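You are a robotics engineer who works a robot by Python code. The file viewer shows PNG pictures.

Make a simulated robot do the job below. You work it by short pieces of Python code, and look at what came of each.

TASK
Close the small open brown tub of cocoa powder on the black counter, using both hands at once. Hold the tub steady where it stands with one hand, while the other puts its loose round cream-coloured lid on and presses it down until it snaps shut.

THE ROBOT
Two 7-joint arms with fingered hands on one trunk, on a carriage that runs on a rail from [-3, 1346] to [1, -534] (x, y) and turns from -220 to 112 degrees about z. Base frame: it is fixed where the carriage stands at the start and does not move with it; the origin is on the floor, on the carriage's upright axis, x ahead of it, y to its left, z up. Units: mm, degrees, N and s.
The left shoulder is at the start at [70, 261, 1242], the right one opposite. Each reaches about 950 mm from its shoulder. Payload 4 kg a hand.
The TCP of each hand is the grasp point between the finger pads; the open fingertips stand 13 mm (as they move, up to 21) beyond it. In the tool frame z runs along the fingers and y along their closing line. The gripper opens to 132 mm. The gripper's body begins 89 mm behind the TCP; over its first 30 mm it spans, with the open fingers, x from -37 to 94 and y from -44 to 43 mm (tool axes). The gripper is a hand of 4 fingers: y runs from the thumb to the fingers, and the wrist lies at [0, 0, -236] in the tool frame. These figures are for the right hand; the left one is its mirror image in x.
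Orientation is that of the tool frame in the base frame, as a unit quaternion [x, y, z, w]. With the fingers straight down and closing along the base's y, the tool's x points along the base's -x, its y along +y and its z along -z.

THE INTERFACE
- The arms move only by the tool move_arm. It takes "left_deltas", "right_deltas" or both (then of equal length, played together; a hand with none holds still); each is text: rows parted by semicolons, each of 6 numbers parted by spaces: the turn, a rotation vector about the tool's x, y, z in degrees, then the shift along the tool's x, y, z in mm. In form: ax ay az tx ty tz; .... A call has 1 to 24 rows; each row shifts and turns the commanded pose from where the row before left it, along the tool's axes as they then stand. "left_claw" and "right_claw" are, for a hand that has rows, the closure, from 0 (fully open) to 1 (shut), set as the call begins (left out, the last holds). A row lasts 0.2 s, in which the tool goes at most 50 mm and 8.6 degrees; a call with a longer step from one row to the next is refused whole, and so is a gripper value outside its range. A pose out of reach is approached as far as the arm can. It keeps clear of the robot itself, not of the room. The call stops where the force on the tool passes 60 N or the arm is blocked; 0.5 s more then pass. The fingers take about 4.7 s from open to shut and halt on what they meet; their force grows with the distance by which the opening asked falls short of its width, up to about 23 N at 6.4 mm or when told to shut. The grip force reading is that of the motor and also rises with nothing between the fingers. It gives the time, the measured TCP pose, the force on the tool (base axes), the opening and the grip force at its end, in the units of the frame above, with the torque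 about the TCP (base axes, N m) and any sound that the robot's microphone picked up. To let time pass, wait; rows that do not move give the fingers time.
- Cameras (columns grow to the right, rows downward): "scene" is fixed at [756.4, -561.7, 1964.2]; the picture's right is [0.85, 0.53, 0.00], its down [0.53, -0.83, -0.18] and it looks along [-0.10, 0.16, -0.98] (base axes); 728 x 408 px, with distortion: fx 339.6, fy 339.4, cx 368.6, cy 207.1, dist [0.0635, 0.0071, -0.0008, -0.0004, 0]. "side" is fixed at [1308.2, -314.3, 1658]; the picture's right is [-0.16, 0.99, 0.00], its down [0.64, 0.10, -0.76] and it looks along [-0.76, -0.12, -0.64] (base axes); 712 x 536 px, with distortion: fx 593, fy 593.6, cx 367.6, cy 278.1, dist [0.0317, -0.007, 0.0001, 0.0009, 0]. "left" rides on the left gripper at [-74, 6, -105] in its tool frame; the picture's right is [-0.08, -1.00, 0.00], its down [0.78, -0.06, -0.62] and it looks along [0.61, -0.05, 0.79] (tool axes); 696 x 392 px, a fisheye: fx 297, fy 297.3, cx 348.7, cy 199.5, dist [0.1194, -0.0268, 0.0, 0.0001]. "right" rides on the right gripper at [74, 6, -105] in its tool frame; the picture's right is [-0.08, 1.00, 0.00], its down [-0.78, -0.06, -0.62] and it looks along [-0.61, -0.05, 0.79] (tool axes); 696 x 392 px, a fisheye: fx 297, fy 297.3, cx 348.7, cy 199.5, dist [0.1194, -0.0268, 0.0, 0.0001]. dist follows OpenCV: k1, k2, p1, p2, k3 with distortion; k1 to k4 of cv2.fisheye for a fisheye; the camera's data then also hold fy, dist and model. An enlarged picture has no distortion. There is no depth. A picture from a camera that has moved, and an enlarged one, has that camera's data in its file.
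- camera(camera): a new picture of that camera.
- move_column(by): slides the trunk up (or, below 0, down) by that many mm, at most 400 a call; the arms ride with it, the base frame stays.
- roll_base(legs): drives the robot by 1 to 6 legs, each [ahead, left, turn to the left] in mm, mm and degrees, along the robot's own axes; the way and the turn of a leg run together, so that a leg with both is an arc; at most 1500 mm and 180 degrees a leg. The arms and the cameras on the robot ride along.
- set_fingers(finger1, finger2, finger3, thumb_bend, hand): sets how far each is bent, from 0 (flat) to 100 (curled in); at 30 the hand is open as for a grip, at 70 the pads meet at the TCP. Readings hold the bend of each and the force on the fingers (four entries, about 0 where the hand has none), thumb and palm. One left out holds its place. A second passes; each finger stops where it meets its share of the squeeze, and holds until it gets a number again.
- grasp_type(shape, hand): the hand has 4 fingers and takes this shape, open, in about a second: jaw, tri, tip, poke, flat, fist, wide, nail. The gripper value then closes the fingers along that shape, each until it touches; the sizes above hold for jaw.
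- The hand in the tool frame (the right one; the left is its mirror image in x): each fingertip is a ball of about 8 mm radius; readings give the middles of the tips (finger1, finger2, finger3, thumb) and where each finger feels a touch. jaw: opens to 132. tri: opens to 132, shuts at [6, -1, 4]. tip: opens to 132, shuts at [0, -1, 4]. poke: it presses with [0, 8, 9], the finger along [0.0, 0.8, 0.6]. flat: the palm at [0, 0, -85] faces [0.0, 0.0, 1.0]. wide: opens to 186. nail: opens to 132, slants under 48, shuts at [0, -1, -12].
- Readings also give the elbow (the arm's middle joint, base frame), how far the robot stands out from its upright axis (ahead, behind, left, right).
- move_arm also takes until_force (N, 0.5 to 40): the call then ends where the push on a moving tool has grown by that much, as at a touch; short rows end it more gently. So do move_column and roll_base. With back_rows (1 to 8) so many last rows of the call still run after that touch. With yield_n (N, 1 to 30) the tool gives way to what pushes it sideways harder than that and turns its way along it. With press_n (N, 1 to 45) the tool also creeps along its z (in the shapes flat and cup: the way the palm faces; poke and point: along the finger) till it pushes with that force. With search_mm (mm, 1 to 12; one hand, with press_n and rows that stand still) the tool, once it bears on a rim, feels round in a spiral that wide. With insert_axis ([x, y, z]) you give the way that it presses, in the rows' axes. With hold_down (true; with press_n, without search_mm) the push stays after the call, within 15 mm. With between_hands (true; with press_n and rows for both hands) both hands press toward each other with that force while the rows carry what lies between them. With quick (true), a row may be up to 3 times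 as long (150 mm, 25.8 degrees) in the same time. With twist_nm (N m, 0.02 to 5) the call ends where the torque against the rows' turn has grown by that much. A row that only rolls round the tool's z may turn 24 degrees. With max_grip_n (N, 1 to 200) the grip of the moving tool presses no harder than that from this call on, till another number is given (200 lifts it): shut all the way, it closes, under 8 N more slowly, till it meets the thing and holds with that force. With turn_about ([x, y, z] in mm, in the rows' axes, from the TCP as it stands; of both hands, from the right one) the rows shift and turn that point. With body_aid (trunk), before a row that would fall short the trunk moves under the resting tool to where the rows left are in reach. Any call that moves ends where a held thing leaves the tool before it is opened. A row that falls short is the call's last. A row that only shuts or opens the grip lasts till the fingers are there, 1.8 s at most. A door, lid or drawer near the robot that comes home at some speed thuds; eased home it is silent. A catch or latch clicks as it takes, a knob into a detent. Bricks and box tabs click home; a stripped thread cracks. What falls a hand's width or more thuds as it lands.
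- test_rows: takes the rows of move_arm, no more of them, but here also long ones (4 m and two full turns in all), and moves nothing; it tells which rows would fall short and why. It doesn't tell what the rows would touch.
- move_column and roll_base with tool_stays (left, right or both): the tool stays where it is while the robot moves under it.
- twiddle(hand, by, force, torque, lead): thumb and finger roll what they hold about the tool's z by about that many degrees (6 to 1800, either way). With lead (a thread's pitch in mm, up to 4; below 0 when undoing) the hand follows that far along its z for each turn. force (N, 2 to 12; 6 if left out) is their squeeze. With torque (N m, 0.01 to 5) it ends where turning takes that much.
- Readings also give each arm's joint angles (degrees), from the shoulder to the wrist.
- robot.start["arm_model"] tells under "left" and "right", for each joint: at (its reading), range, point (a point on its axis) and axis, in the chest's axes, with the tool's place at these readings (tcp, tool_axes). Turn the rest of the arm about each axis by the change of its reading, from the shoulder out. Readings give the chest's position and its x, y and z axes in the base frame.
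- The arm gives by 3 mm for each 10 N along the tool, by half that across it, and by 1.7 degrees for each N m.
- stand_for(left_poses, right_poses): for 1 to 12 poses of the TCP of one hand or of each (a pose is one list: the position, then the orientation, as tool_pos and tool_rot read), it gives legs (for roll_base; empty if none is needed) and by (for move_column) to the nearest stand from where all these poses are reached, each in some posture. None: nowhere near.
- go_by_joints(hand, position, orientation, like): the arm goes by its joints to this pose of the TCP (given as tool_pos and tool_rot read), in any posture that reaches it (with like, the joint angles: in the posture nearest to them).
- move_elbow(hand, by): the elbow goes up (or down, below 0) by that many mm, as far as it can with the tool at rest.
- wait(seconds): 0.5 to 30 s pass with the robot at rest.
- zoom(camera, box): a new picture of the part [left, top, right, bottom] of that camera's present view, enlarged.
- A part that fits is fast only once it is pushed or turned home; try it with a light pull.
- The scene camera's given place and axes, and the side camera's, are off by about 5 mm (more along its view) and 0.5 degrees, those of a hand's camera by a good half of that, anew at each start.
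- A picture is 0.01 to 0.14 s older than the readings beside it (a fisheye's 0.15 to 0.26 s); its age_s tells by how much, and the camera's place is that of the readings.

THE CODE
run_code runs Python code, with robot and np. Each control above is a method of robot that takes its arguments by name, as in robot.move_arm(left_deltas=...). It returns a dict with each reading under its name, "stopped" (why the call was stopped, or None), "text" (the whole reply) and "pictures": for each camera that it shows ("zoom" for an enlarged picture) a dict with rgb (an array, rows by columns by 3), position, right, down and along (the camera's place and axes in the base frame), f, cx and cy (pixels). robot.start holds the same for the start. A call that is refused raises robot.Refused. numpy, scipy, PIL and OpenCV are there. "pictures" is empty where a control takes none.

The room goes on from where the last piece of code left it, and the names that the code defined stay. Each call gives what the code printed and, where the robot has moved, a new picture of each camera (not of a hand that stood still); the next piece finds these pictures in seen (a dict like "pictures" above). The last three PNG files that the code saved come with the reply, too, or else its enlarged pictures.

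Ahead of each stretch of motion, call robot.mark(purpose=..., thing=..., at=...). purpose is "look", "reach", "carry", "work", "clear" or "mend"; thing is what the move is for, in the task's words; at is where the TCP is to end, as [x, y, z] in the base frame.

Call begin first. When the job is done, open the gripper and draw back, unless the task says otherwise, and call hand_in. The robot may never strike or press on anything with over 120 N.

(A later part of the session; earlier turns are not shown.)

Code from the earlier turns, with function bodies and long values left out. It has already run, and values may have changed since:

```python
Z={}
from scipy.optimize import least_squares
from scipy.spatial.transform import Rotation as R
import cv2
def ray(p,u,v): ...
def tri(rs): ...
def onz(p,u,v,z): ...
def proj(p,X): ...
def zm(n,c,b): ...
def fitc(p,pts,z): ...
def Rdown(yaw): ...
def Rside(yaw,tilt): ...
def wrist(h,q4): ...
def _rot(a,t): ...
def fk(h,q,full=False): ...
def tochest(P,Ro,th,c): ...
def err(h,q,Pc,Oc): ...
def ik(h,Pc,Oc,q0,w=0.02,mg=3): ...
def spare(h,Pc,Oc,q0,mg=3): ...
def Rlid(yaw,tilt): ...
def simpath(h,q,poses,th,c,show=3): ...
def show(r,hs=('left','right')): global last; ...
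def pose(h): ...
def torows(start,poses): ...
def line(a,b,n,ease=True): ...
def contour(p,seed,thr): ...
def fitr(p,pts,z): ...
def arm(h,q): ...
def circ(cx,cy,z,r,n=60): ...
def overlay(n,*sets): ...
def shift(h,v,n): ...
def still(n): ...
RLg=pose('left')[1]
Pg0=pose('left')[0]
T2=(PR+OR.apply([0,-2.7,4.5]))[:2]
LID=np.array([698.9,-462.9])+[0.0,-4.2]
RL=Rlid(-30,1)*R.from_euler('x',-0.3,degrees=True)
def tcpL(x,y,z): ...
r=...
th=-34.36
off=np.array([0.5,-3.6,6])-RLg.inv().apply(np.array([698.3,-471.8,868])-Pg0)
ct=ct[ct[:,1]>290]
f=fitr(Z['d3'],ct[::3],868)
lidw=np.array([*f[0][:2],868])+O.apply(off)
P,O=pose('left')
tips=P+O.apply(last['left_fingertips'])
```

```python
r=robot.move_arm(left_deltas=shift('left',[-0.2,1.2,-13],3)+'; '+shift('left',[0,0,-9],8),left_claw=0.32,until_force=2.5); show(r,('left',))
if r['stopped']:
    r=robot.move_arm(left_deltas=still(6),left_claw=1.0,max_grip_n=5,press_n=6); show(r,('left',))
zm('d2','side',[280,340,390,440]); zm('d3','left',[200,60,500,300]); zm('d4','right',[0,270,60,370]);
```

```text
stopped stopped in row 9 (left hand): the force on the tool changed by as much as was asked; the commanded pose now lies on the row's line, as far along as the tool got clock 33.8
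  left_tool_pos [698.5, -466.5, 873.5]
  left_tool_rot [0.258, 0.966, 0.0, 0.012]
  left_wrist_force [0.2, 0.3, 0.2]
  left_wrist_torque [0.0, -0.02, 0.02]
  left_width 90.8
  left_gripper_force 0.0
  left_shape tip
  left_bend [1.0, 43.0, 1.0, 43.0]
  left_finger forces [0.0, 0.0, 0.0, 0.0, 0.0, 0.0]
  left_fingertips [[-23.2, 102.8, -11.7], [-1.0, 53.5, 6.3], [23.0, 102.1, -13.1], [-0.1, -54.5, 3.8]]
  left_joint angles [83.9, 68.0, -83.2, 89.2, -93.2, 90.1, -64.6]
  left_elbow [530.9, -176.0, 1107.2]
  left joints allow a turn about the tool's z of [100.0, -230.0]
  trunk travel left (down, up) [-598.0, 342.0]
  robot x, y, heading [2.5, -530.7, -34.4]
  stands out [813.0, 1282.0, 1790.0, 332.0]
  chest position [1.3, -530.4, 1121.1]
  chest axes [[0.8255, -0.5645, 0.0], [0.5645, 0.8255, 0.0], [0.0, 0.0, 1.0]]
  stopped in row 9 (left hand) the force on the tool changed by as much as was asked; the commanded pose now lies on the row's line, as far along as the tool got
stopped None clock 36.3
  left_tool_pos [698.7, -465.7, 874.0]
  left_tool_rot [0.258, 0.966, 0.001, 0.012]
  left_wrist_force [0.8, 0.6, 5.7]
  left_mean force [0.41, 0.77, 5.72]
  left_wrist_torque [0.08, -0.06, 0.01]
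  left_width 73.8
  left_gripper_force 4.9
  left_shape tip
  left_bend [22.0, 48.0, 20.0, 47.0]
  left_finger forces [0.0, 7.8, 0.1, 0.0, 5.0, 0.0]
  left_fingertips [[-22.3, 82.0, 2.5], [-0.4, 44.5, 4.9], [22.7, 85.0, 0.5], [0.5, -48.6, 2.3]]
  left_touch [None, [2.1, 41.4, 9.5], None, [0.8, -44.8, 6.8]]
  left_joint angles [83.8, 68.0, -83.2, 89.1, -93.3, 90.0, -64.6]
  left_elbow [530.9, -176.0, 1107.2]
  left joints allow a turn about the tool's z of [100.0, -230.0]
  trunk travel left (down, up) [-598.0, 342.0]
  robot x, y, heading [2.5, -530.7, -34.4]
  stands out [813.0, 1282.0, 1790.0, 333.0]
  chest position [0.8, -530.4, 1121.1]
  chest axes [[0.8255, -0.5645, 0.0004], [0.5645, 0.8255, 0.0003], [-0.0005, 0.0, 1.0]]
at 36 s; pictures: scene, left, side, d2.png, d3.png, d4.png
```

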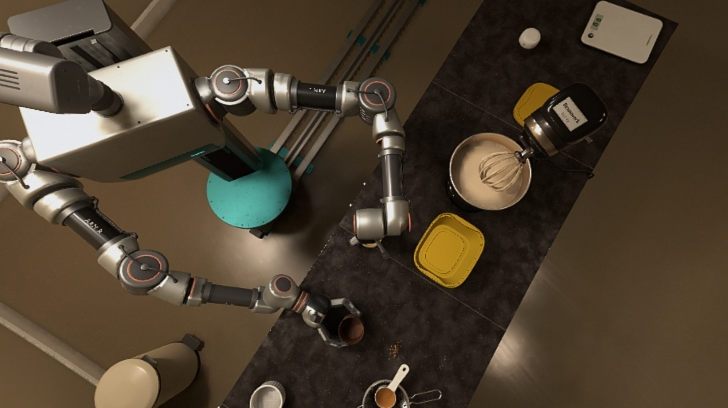

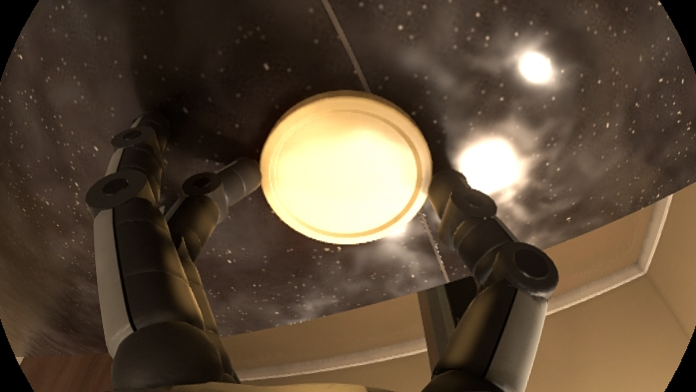

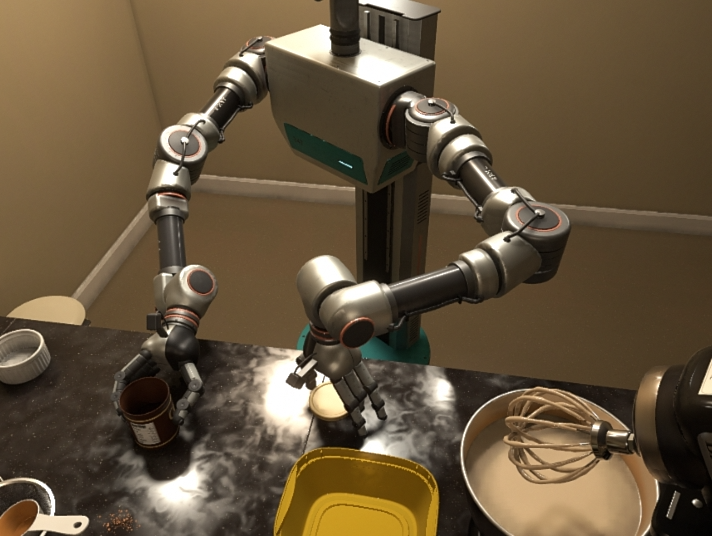

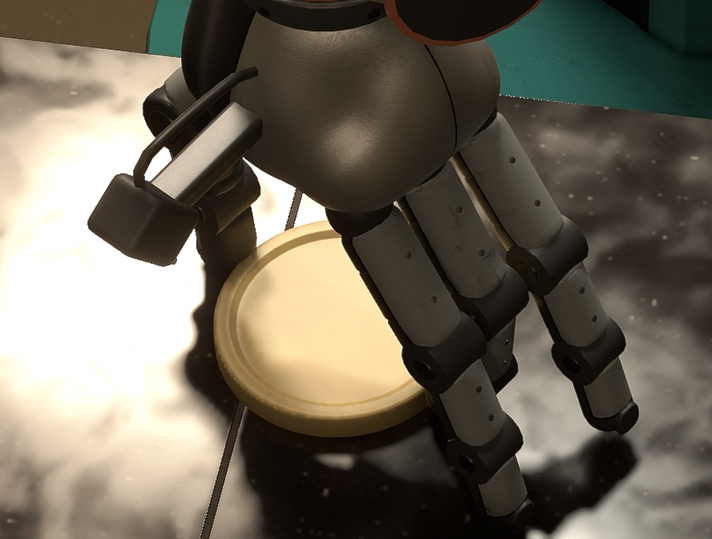

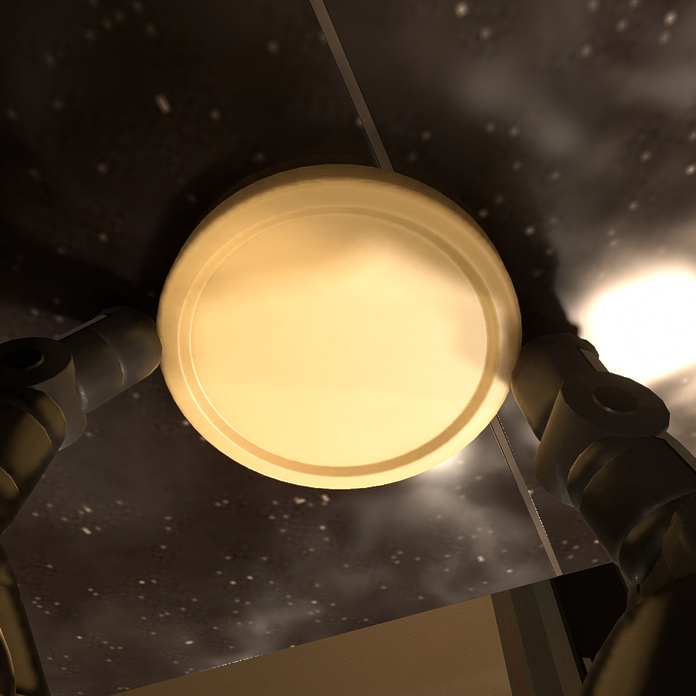

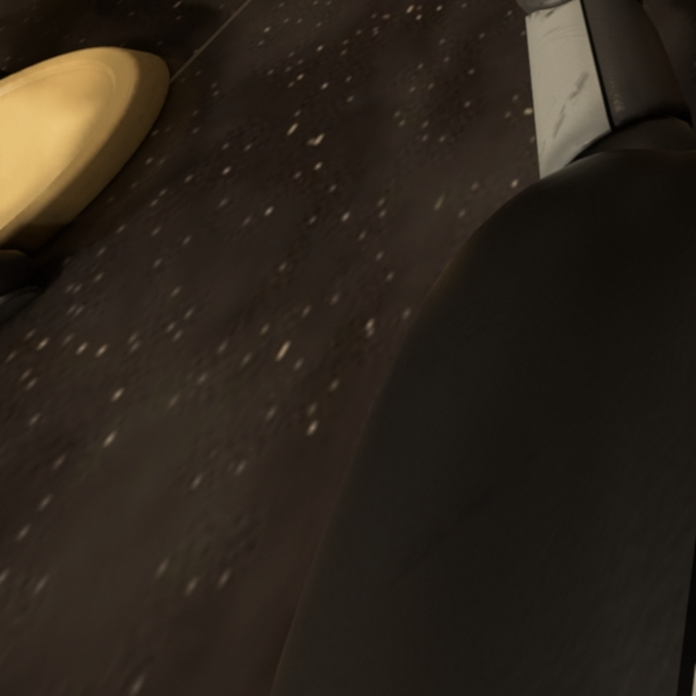

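```python
def lidell(n='d3',thr=45):
    ct=contour(Z[n],(340,195),thr); ct=cv2.convexHull(ct)[:,0] if 0 else ct
    e=cv2.fitEllipse(ct.astype(np.float32)); return np.round([*e[0],*e[1],e[2]],1),ct.min(0),ct.max(0)
print(lidell()); Z['grasp2']=Z['d3']; Pg1,RLg1=pose('left')
robot.mark(purpose='carry',thing='cream-coloured lid',at=[801,-729,962])
r=robot.move_arm(left_deltas=shift('left',[0,0,9],4)); show(r,('left',))
zm('d3','left',[200,60,500,300]); print(lidell()); zm('d2','side',[280,340,390,440]);
```

```text
(array([340.7, 330. , 322.7, 374.2,  98.1]), array([147, 165], dtype=int32), array([536, 489], dtype=int32))
stopped None clock 37.6
  left_tool_pos [697.7, -465.8, 880.0]
  left_tool_rot [0.258, 0.966, 0.0, 0.011]
  left_wrist_force [0.8, 0.9, 1.0]
  left_wrist_torque [0.04, -0.01, 0.01]
  left_width 73.2
  left_gripper_force 5.3
  left_shape tip
  left_bend [22.0, 49.0, 22.0, 47.0]
  left_finger forces [0.0, 4.8, 0.0, 0.0, 4.7, 0.0]
  left_fingertips [[-22.3, 82.0, 2.5], [0.1, 42.6, 5.0], [22.7, 83.8, 1.2], [0.5, -48.6, 2.3]]
  left_touch [None, [-0.6, 36.6, 5.4], None, [0.4, -42.2, 3.8]]
  left_joint angles [84.2, 68.1, -82.8, 89.2, -93.0, 90.8, -64.7]
  left_elbow [531.7, -175.0, 1106.9]
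  left joints allow a turn about the tool's z of [100.0, -230.0]
  trunk travel left (down, up) [-598.0, 342.0]
  robot x, y, heading [2.5, -530.7, -34.4]
  stands out [813.0, 1282.0, 1790.0, 332.0]
  chest position [1.4, -530.4, 1121.1]
  chest axes [[0.8254, -0.5645, 0.0], [0.5645, 0.8254, 0.0], [0.0, 0.0, 1.0]]
(array([341.9, 328.4, 322.2, 373.4,  96.4]), array([147, 164], dtype=int32), array([536, 488], dtype=int32))
at 38 s; pictures: scene, left, side, d3.png, d2.png
```

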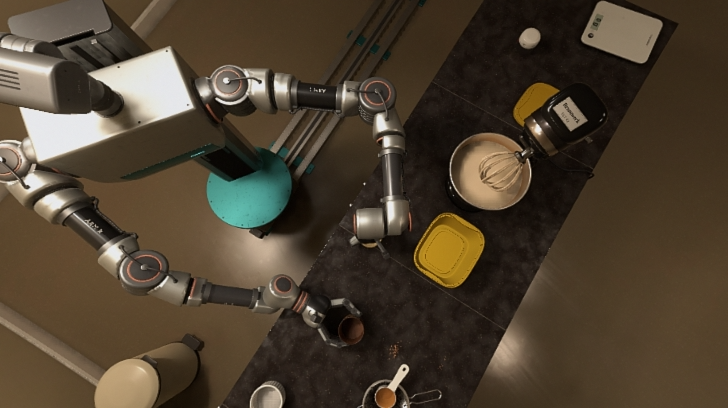

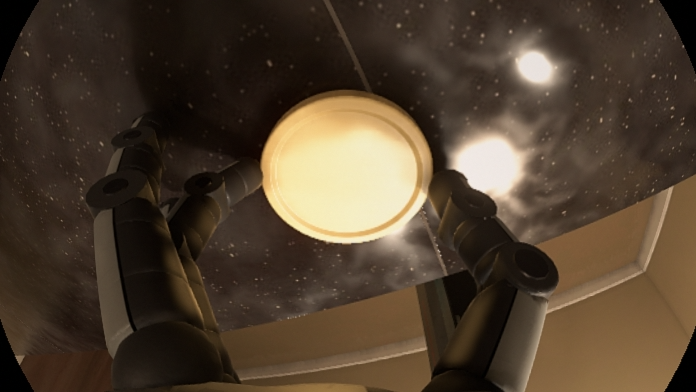

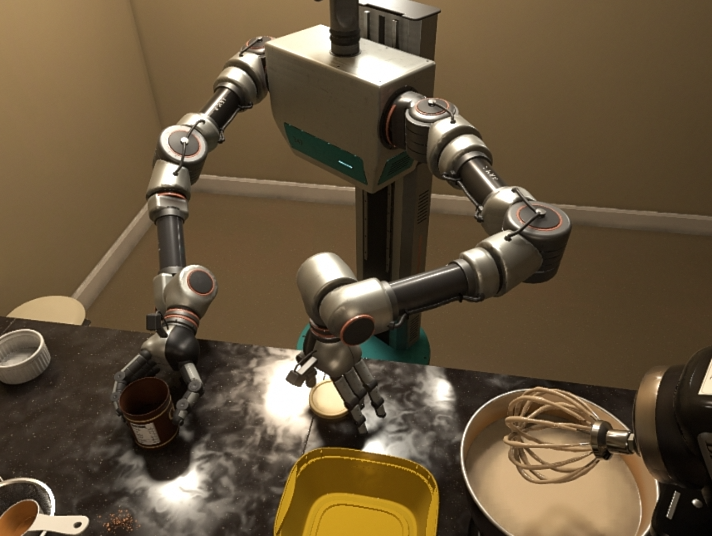

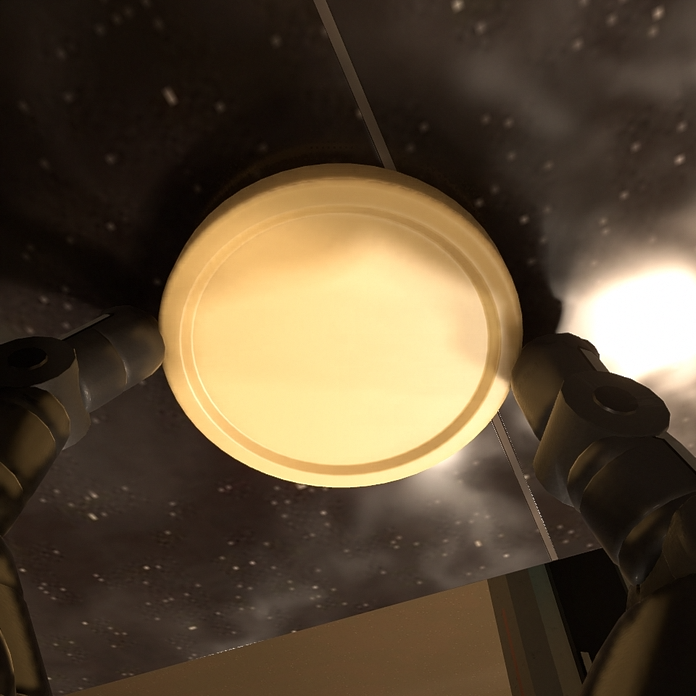

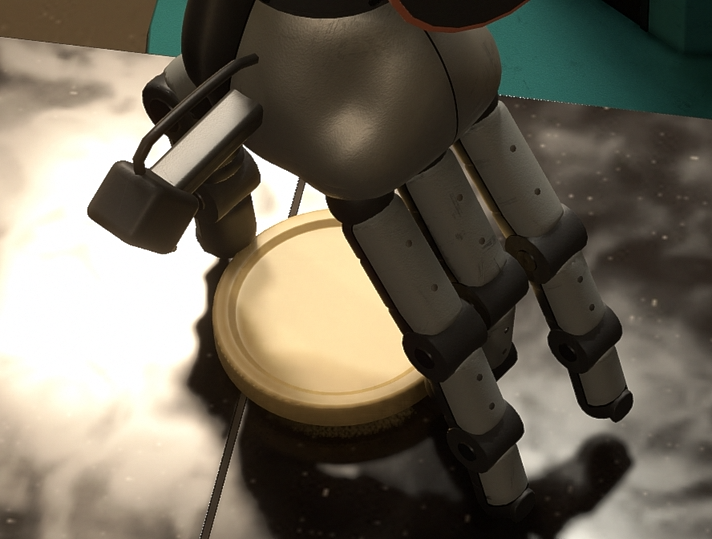

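```python
def edges(p):
    im=cv2.GaussianBlur(p['rgb'].astype(float),(0,0),1); s=im[...,0]-im[...,2]; out=[]
    for u in (250,340,430):
        col=s[:,u-3:u+4].mean(1); g=np.gradient(col)
        for lo,hi,sg in ((150,200,1),(455,510,-1)):
            i=lo+np.argmax(sg*g[lo:hi]); a,b,c_=g[i-1:i+2]; out.append(round(i+.5*(a-c_)/(a-2*b+c_),1))
    return [float(x) for x in out]
print(edges(Z['grasp2']),edges(Z['d3']))
r=robot.wait(seconds=1); last.update(r); print(r['clock'],r['left_touch'],r['left_width'],r['stopped'])
zm('d3','left',[200,60,500,300]); print(edges(Z['d3']))
```

```text
[197.6, 468.9, 163.6, 489.1, 199.0, 454.3] [184.4, 466.8, 163.0, 487.7, 185.2, 467.4]
38.6 [None, [0.1, 36.8, 4.7], None, [-0.4, -41.7, 4.1]] 73.2 None
[184.5, 466.7, 163.0, 487.5, 185.2, 467.5]
at 39 s; pictures: scene, side, d3.png
```

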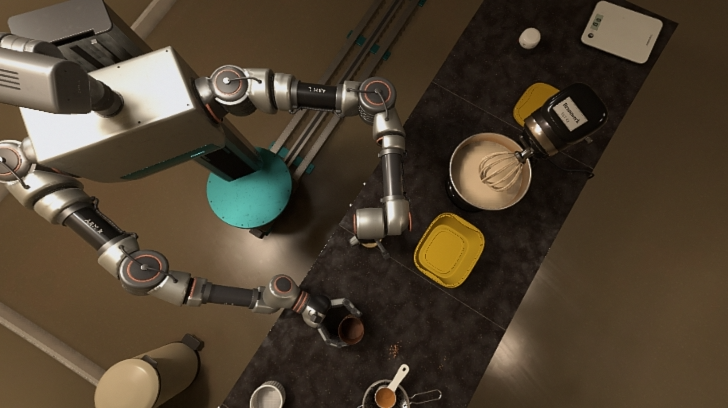

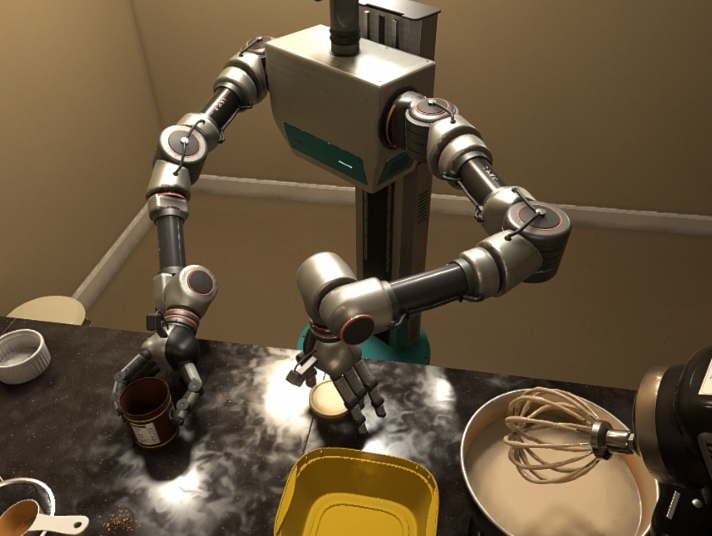

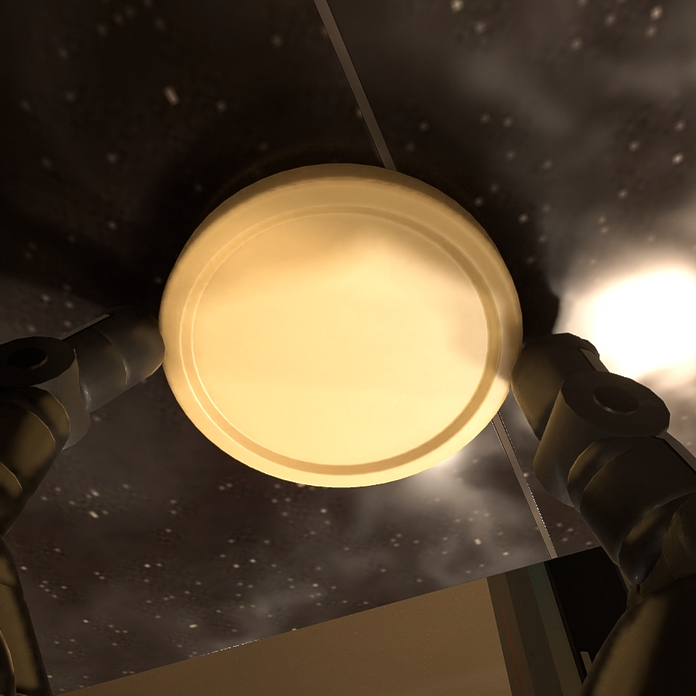

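```python
P0,O=pose('left'); PR,OR=pose('right'); T2=(PR+OR.apply([0,-2.7,4.5]))[:2]
P3=np.array([*T2,977-9])-O.apply([0,-2.6,9]); print(T2,P3)
B=np.array([P0,[706,-490,985],[795,-620,992],P3])
n=15; s=np.linspace(0,1,n+1)[1:]; s=0.85*(0.5-0.5*np.cos(np.pi*s))+0.15*s
pp=[(np.array([(1-t)**3,3*t*(1-t)**2,3*t*t*(1-t),t**3])@B,O) for t in s]
L=torows((P0,O),pp); t=robot.test_rows(left_deltas=L)['text']; print(t)
if t.startswith('every row'):
    r=robot.move_arm(left_deltas=L); show(r)
    zm('d3','left',[200,60,500,300]); print(edges(Z['d3'])); zm('d1','side',[80,330,230,470]); zm('e1','right',[170,0,510,220])
```

```text
[ 799.88346841 -730.82537328] [ 800.98836169 -728.520469    977.0125816 ]
every row is in reach
left fingertips at the last pose, as now bent (base frame): [[863.0, -669.0, 975.0], [823.0, -692.0, 972.0], [823.0, -645.0, 975.0], [777.0, -771.0, 973.0]]
stopped None clock 42.1
  left_tool_pos [802.0, -729.2, 977.3]
  left_tool_rot [0.258, 0.966, 0.0, 0.011]
  left_wrist_force [-0.2, -0.3, 0.2]
  left_wrist_torque [0.02, 0.01, -0.04]
  left_width 73.2
  left_gripper_force 5.1
  left_shape tip
  left_bend [22.0, 49.0, 22.0, 47.0]
  left_finger forces [0.1, 4.6, 0.0, 0.0, 4.7, 0.0]
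  left_fingertips [[-22.3, 82.0, 2.5], [0.1, 42.6, 5.0], [22.7, 83.8, 1.2], [0.5, -48.6, 2.3]]
  left_touch [None, [0.0, 36.4, 4.4], None, [0.2, -42.3, 3.8]]
  left_joint angles [97.1, 10.6, -81.7, 6.8, -99.1, 96.9, -89.5]
  left_elbow [531.6, -533.0, 1170.9]
  right_tool_pos [795.7, -733.9, 899.8]
  right_tool_rot [0.788, 0.025, 0.615, -0.02]
  right_wrist_force [-0.5, -1.0, 0.6]
  right_wrist_torque [0.0, 0.0, -0.02]
  right_width 63.4
  right_gripper_force 11.9
  right_shape jaw
  right_bend [52.0, 52.0, 52.0, 50.0]
  right_finger forces [4.0, 4.0, 3.9, 0.1, 11.5, 0.0]
  right_fingertips [[23.0, 37.6, 5.3], [0.1, 36.5, 5.2], [-23.1, 36.0, 5.2], [0.3, -44.0, 2.6]]
  right_touch [[22.6, 31.9, 4.2], [-0.5, 31.4, 5.1], [-23.0, 30.9, 4.3], [-0.2, -36.9, 3.9]]
  right_joint angles [81.7, -16.4, -124.9, 41.7, -14.9, -21.1, -138.7]
  right_elbow [267.4, -873.8, 1049.9]
  left joints allow a turn about the tool's z of [80.0, -260.0]
  trunk travel left (down, up) [-598.0, 342.0]
  robot x, y, heading [2.5, -530.7, -34.4]
  stands out [870.0, 1282.0, 1790.0, 332.0]
  chest position [1.4, -530.4, 1121.1]
  chest axes [[0.8254, -0.5645, 0.0], [0.5645, 0.8254, 0.0], [0.0, 0.0, 1.0]]
[184.7, 466.6, 162.8, 487.2, 197.5, 467.3]
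at 42 s; pictures: scene, left, side, d3.png, d1.png, e1.png
```

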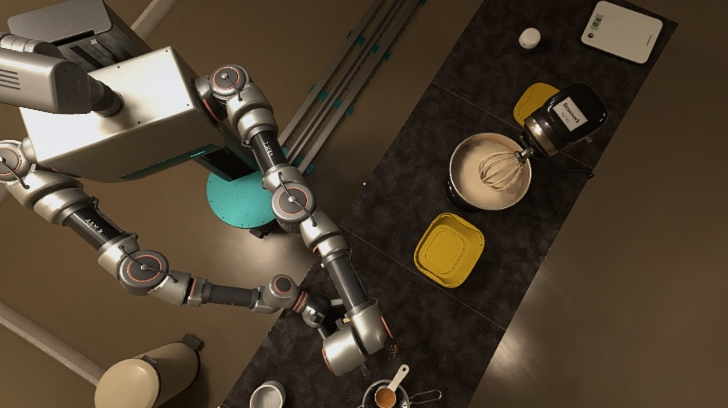

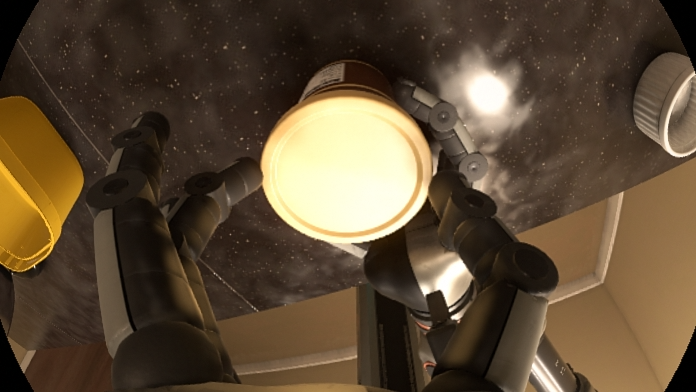

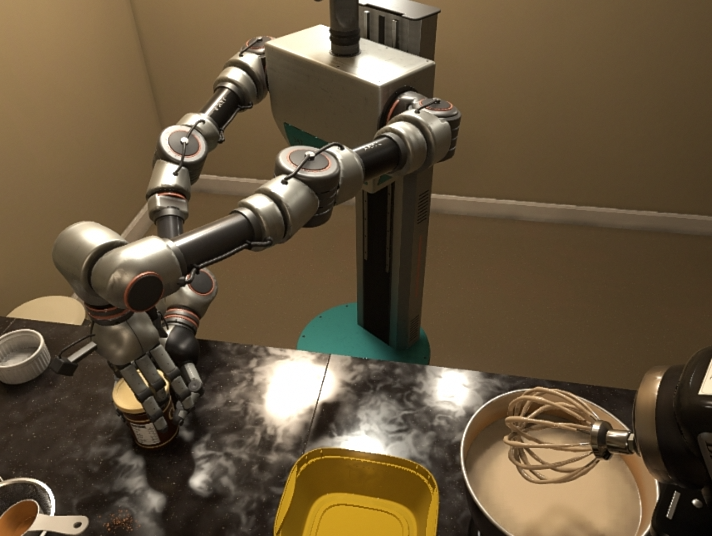

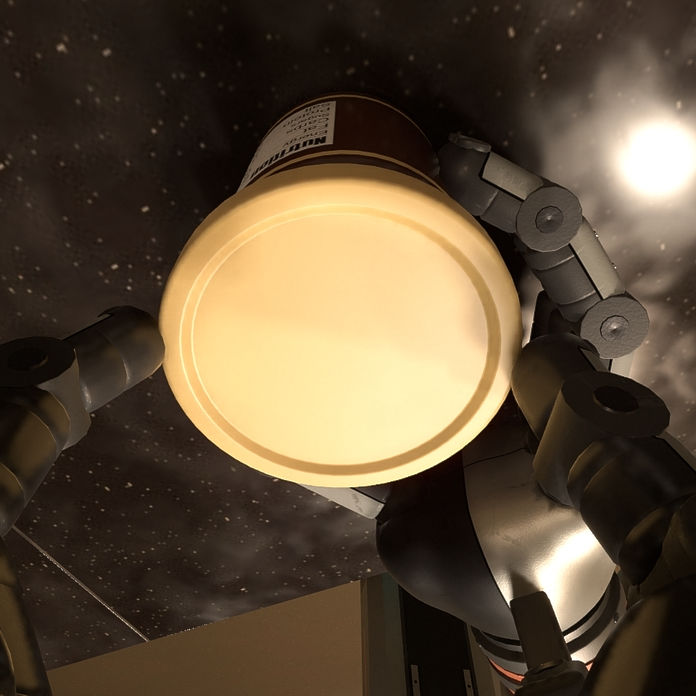

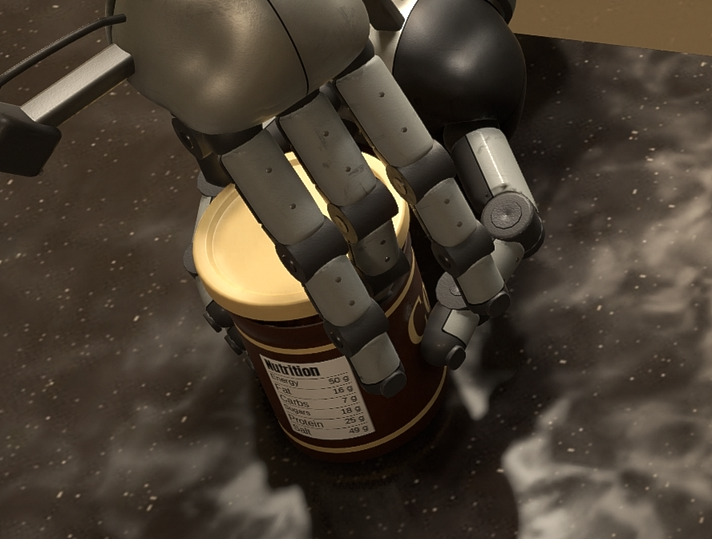

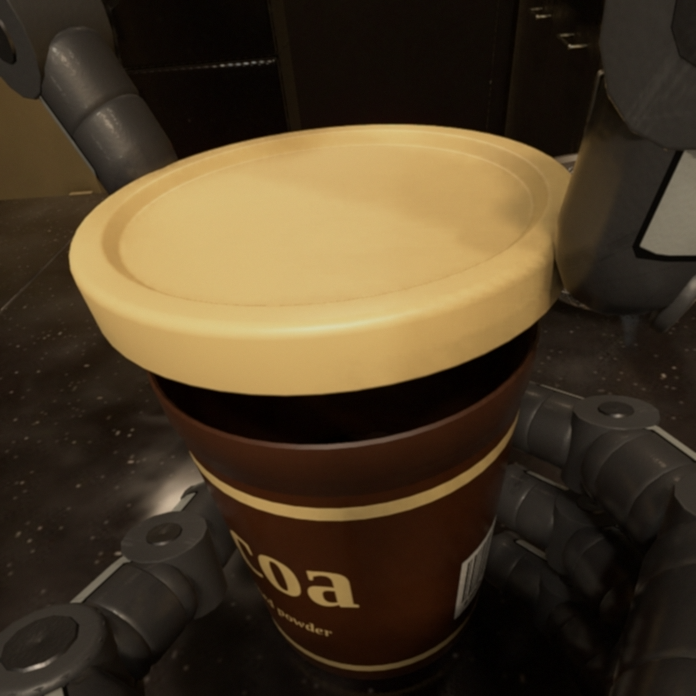

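```python
def fit3(p,pts,r,z0):
    def f(q):
        P=np.array([onz(p,u,v,q[2]) for u,v in pts])[:,:2]; return np.linalg.norm(P-q[:2],axis=1)-r
    s=least_squares(f,[800,-731,z0],loss='soft_l1',f_scale=.3); return s.x.round(1),np.abs(s.fun).max().round(2)
p=Z['e1']; ct=contour(p,(330,220),38)
bot=ct[(ct[:,1]>335)&(ct[:,0]>110)|((ct[:,1]>312)&(ct[:,0]>400)&(ct[:,0]<545))][::6]
top=ct[(ct[:,1]<240)&(ct[:,0]<545)][::6]
for r_ in (39.2,39.6,40): print('lid bot',r_,fit3(p,bot,r_,962))
for z in (960,961,962,963): print('lid bot z',z,fitr(p,bot,z),'top',fitr(p,top,z+9))
rim=[(152,378),(170,402),(210,427),(260,443),(320,449),(380,443),(440,424),(490,396),(525,362)]
print('rim',fit3(p,rim,35.8,950),[fitr(p,rim,z) for z in (949,950,951)])
p=Z['d1']; 
rimS=[(217,272),(224,243),(250,212),(290,189),(335,182),(375,190),(402,210),(411,238),(402,272),(370,305),(330,323),(285,328),(245,317),(224,298)]
print('side rim',[fitr(p,rimS,z) for z in (951,)])
ct=contour(p,(240,260),70); a=ct[(ct[:,1]>275)&(ct[:,0]<300)&(ct[:,0]>200)][::3]; b=ct[(ct[:,1]<250)&(ct[:,0]<222)][::3]
def fit2(sets,p):
    P=np.vstack([np.c_[np.array([onz(p,u,v,z) for u,v in pts])[:,:2],np.full(len(pts),r)] for pts,z,r in sets])
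    s=least_squares(lambda q:np.linalg.norm(P[:,:2]-q[:2],axis=1)-P[:,2]-q[2],[800,-731,0],loss='cauchy',f_scale=.3); return s.x.round(1),np.median(np.abs(s.fun)).round(2)
print('side lid',fit2([(a,963,39.6),(b,971,39),([(290,153),(368,153),(380,160),(406,199)]*5,971,39)],p))
overlay('e1',circ(*fit3(Z['e1'],rim,35.8,950)[0],35.8),circ(*fit3(Z['e1'],bot,39.6,962)[0],39.6))
zm('f1','side',[105,360,190,455]); zm('f2','left',[270,45,430,135])
```

```text
lid bot 39.2 (array([ 799.7, -731.3,  960.1]), np.float64(0.15))
lid bot 39.6 (array([ 800.6, -731.1,  959.8]), np.float64(0.15))
lid bot 40 (array([ 801.5, -731. ,  959.4]), np.float64(0.15))
lid bot z 960 (array([ 800. , -731.2,   39.3]), np.float64(0.06)) top (array([ 798.9, -730.7,   38. ]), np.float64(0.11))
lid bot z 961 (array([ 797.5, -731.6,   38.3]), np.float64(0.05)) top (array([ 795.7, -731.2,   36.6]), np.float64(0.11))
lid bot z 962 (array([ 795.1, -731.9,   37.2]), np.float64(0.05)) top (array([ 792.5, -731.7,   35.2]), np.float64(0.11))
lid bot z 963 (array([ 792.7, -732.3,   36.1]), np.float64(0.05)) top (array([ 789.3, -732.2,   33.9]), np.float64(0.1))
rim (array([ 799.8, -731.6,  948.3]), np.float64(0.42)) [(array([ 798.4, -731.8,   35.2]), np.float64(0.18)), (array([ 796.6, -732. ,   34.5]), np.float64(0.18)), (array([ 794.7, -732.3,   33.7]), np.float64(0.18))]
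side rim [(array([ 799.1, -731.3,   36.9]), np.float64(0.58))]
side lid (array([ 802.6, -737.4,   -5.9]), np.float64(0.28))
at 42 s; pictures: e1.png, f1.png, f2.png
```

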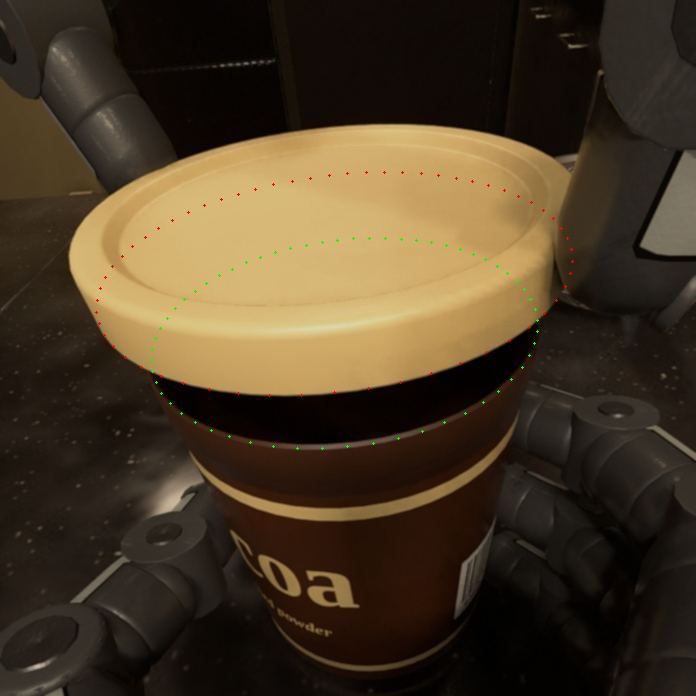

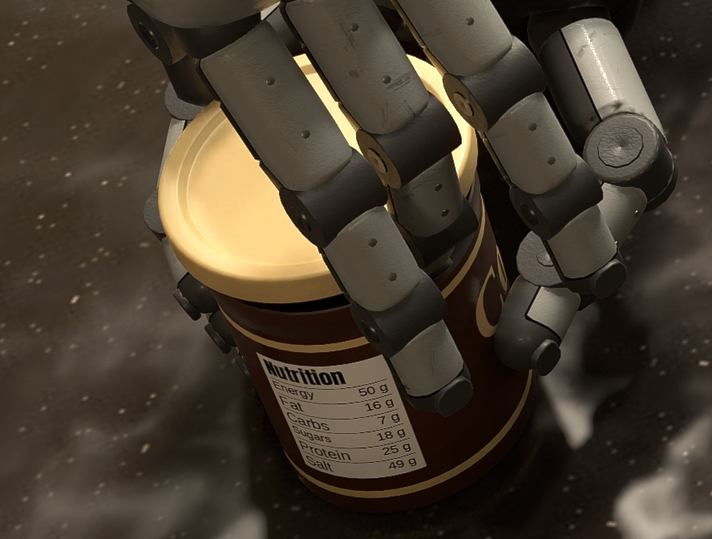

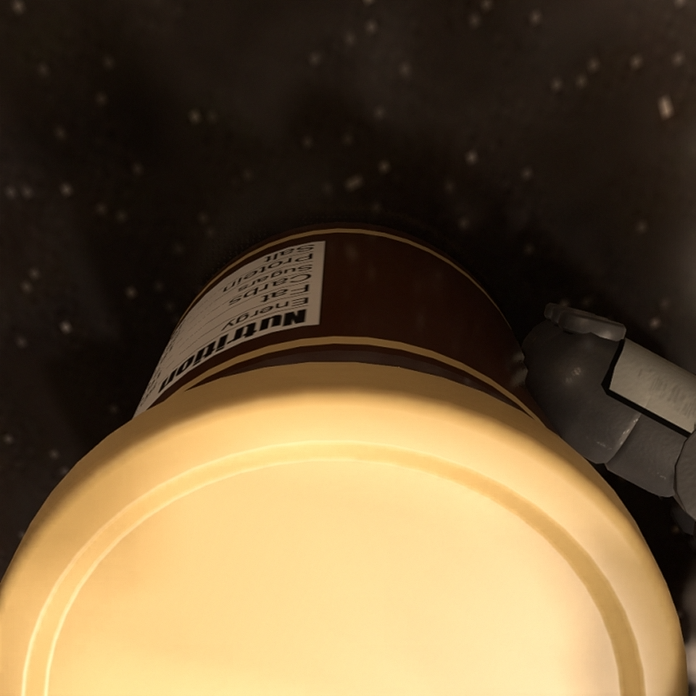

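```python
p=Z['f1']
s=fit2([([(190,272),(230,296),(280,303),(320,298)],962.7,39.4),([(159,192),(166,158),(190,123),(215,102),(305,55),(425,57),(440,70),(477,150)],970.7,38.9)],p); print(s)
d=np.array([799.1,-731.3])-s[0][:2]; print('side offset',d)
if np.linalg.norm(d)<2:
    robot.mark(purpose='carry',thing='cream-coloured lid onto the tub',at=[801.5,-729.5,961])
    r=robot.move_arm(left_deltas=shift('left',[-0.4,-0.3,-9],3)+'; '+shift('left',[0,0,-13],10),until_force=3); show(r); print(r['text'][-200:])
    zm('d3','left',[200,60,500,300]); print(edges(Z['d3'])); zm('f1','side',[105,360,190,455]); zm('e1','right',[170,0,510,220])
```

```text
(array([ 8.019e+02, -7.318e+02, -2.000e-01]), np.float64(0.18))
side offset [-2.8  0.5]
at 42 s; pictures: none, as the robot has not moved
```

```python
robot.mark(purpose='carry',thing='cream-coloured lid onto the tub',at=[800.9,-729.2,961])
r=robot.move_arm(left_deltas=shift('left',[-1.1,0,-9],3)+'; '+shift('left',[0,0,-13],10),until_force=3); show(r); print(r['text'][-200:])
zm('d3','left',[200,60,500,300]); print(edges(Z['d3'])); zm('f1','side',[105,360,190,455]); zm('e1','right',[170,0,510,220])
```

```text
stopped stopped in row 11 (left hand): the force on the tool changed by as much as was asked; the commanded pose now lies on the row's line, as far along as the tool got clock 44.8
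  left_tool_pos [800.4, -729.1, 961.1]
  left_tool_rot [0.258, 0.966, 0.0, 0.011]
  left_wrist_force [1.0, 0.5, 2.4]
  left_wrist_torque [-0.04, -0.02, -0.02]
  left_width 73.2
  left_gripper_force 4.7
  left_shape tip
  left_bend [22.0, 49.0, 22.0, 47.0]
  left_finger forces [0.0, 5.0, 0.1, 0.1, 4.9, 0.1]
  left_fingertips [[-22.3, 82.0, 2.5], [0.1, 42.6, 5.0], [22.7, 83.8, 1.2], [0.5, -48.6, 2.3]]
  left_touch [None, [0.0, 36.1, 5.0], None, [0.7, -41.1, 4.0]]
  left_joint angles [95.4, 13.2, -81.6, 12.6, -98.7, 96.0, -86.3]
  left_elbow [542.1, -515.7, 1161.9]
  right_tool_pos [795.6, -733.6, 899.8]
  right_tool_rot [0.788, 0.025, 0.615, -0.019]
  right_wrist_force [0.1, 0.2, 0.1]
  right_wrist_torque [0.04, 0.02, -0.03]
  right_width 63.4
  right_gripper_force 12.4
  right_shape jaw
  right_bend [52.0, 52.0, 52.0, 50.0]
  right_finger forces [4.0, 3.9, 3.9, 0.0, 11.7, 0.0]
  right_fingertips [[23.0, 37.6, 5.3], [0.1, 36.5, 5.2], [-23.1, 36.0, 5.2], [0.3, -44.0, 2.6]]
  right_touch [[22.6, 32.2, 4.5], [-0.4, 31.4, 4.8], [-23.4, 30.6, 5.4], [-0.3, -37.1, 3.3]]
  right_joint angles [81.7, -16.4, -124.9, 41.7, -14.9, -21.1, -138.6]
  right_elbow [267.4, -873.8, 1049.9]
  left joints allow a turn about the tool's z of [80.0, -260.0]
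  trunk travel left (down, up) [-598.0, 342.0]
  robot x, y, heading [2.5, -530.7, -34.4]
  stands out [869.0, 1282.0, 1790.0, 332.0]
  chest position [1.2, -530.3, 1121.1]
  chest axes [[0.8254, -0.5645, 0.0001], [0.5645, 0.8254, 0.0], [-0.0001, 0.0, 1.0]]
  stopped in row 11 (left hand) the force on the tool changed by as much as was asked; the commanded pose now lies on the row's line, as far along as the tool got
45, 0.8254, 0.0], [-0.0001, 0.0, 1.0]]
stopped in row 11 (left hand): the force on the tool changed by as much as was asked; the commanded pose now lies on the row's line, as far along as the tool got
[184.3, 468.3, 163.1, 489.1, 185.5, 469.2]
at 45 s; pictures: scene, left, side, d3.png, f1.png, e1.png
```

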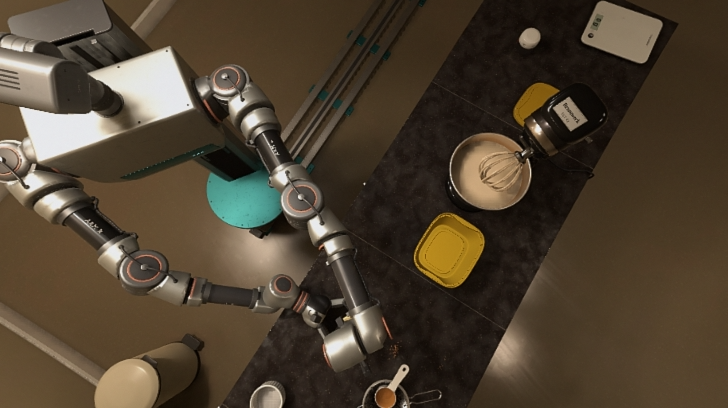

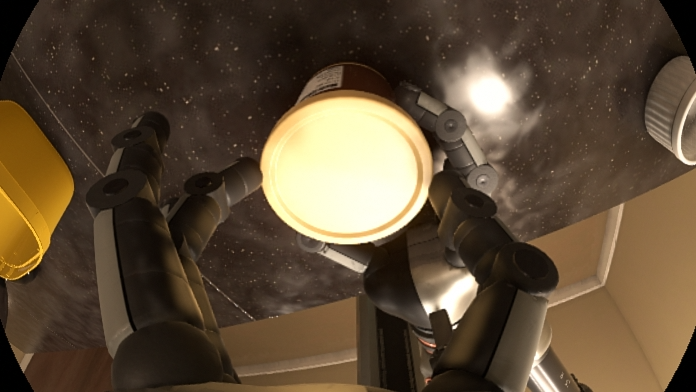

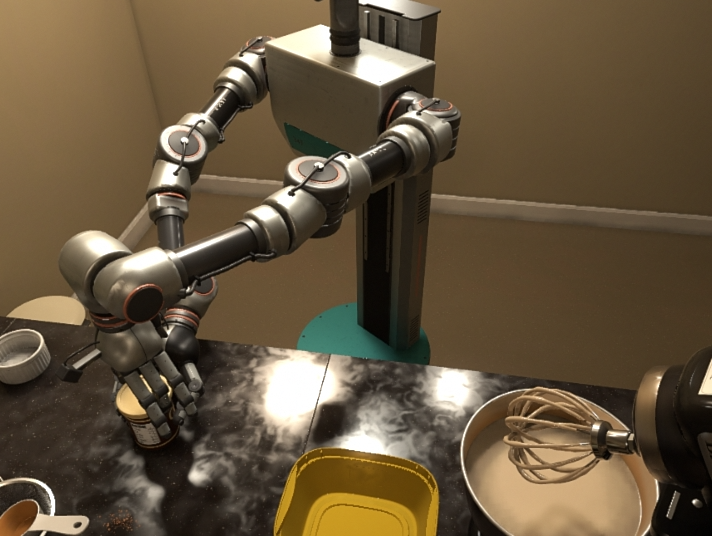

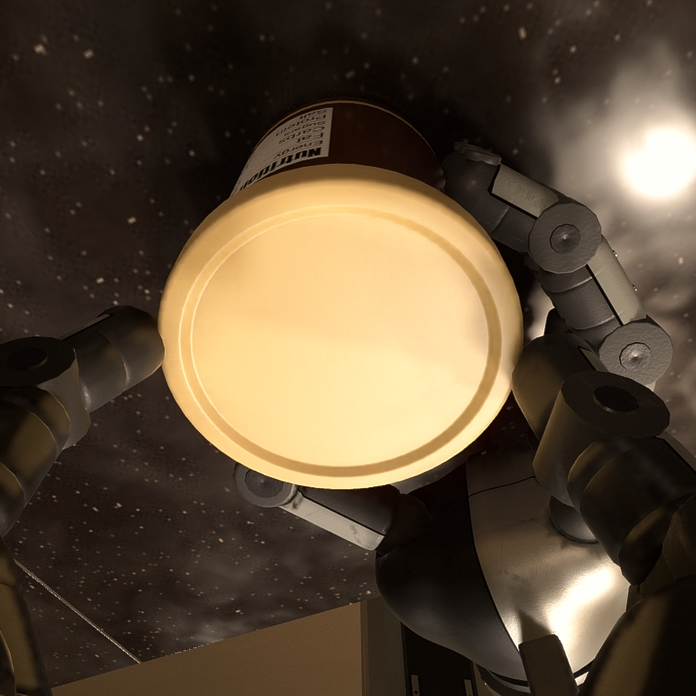

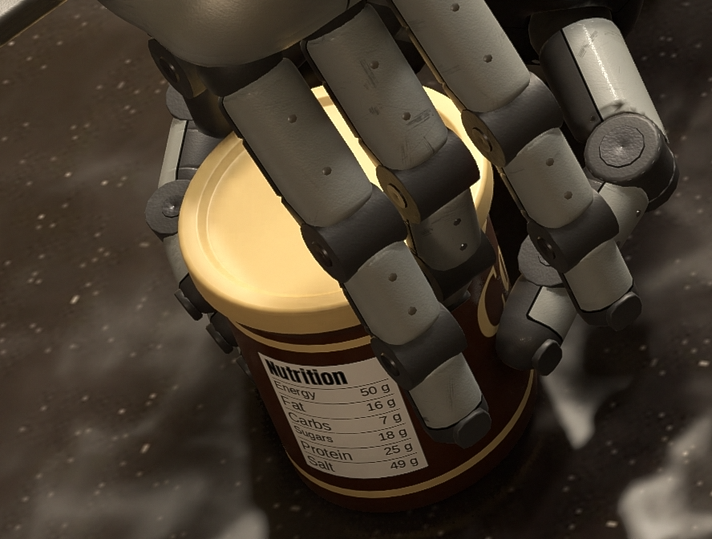

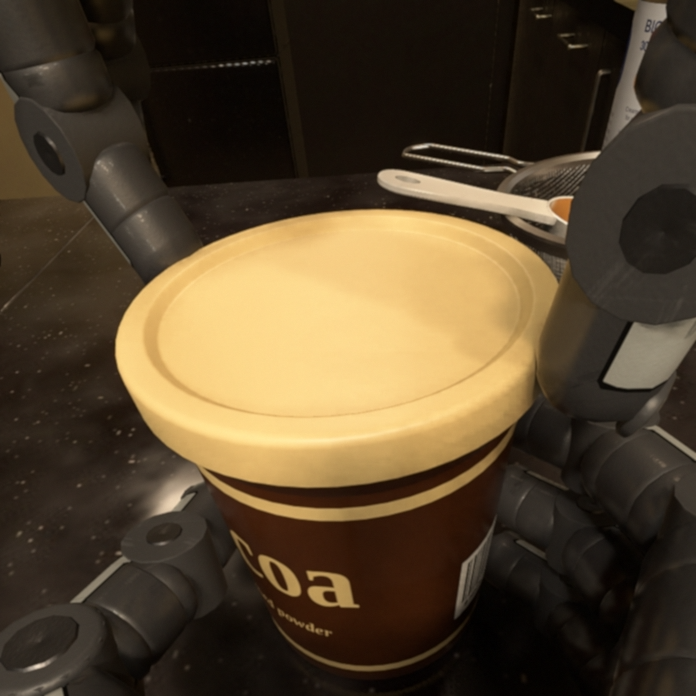

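```python
def lidR(p):
    ct=contour(p,(330,300),38); bot=ct[(ct[:,1]>425)&(ct[:,0]>150)&(ct[:,0]<490)&((ct[:,0]<185)|(ct[:,0]>235))]
    return ct
Z['rest']=Z['e1']; Z['restS']=Z['f1']
robot.mark(purpose='work',thing='cream-coloured lid: press it down until it snaps',at=[799.4,-730.8,966])
r=robot.move_arm(left_deltas=still(3)+'; '+shift('left',[0,0,16],3),left_claw=0.32); last.update(r); print(r['stopped'],r['left_tool_pos'],r['left_width'])
r=robot.move_arm(left_deltas=shift('left',[-1,-1.7,-1],8),left_claw=0.70,max_grip_n=200); show(r,('left',))
zm('d3','left',[200,60,500,300]); zm('f1','side',[105,360,190,455]); zm('e1','right',[170,0,510,220])
```

```text
None [800.3, -728.4, 976.1] 89.0
stopped None clock 50.4
  left_tool_pos [799.9, -731.6, 975.5]
  left_tool_rot [0.258, 0.966, 0.0, 0.012]
  left_wrist_force [-0.4, 0.3, 0.5]
  left_wrist_torque [0.07, -0.02, -0.01]
  left_width 40.4
  left_gripper_force 0.2
  left_shape tip
  left_bend [2.0, 58.0, 5.0, 58.0]
  left_finger forces [0.0, 0.0, 0.0, 0.0, 0.0, 0.1]
  left_fingertips [[-23.4, 101.0, -9.5], [0.1, 27.1, 4.4], [22.7, 97.1, -7.7], [-0.3, -29.4, 3.2]]
  left_joint angles [96.9, 11.4, -81.7, 9.1, -98.9, 96.9, -88.1]
  left_elbow [533.5, -526.6, 1171.2]
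  left joints allow a turn about the tool's z of [80.0, -260.0]
  trunk travel left (down, up) [-598.0, 342.0]
  robot x, y, heading [2.5, -530.7, -34.4]
  stands out [870.0, 1282.0, 1790.0, 332.0]
  chest position [1.4, -530.4, 1121.1]
  chest axes [[0.8254, -0.5645, 0.0], [0.5645, 0.8254, 0.0], [0.0, 0.0, 1.0]]
at 50 s; pictures: scene, left, side, d3.png, f1.png, e1.png
```

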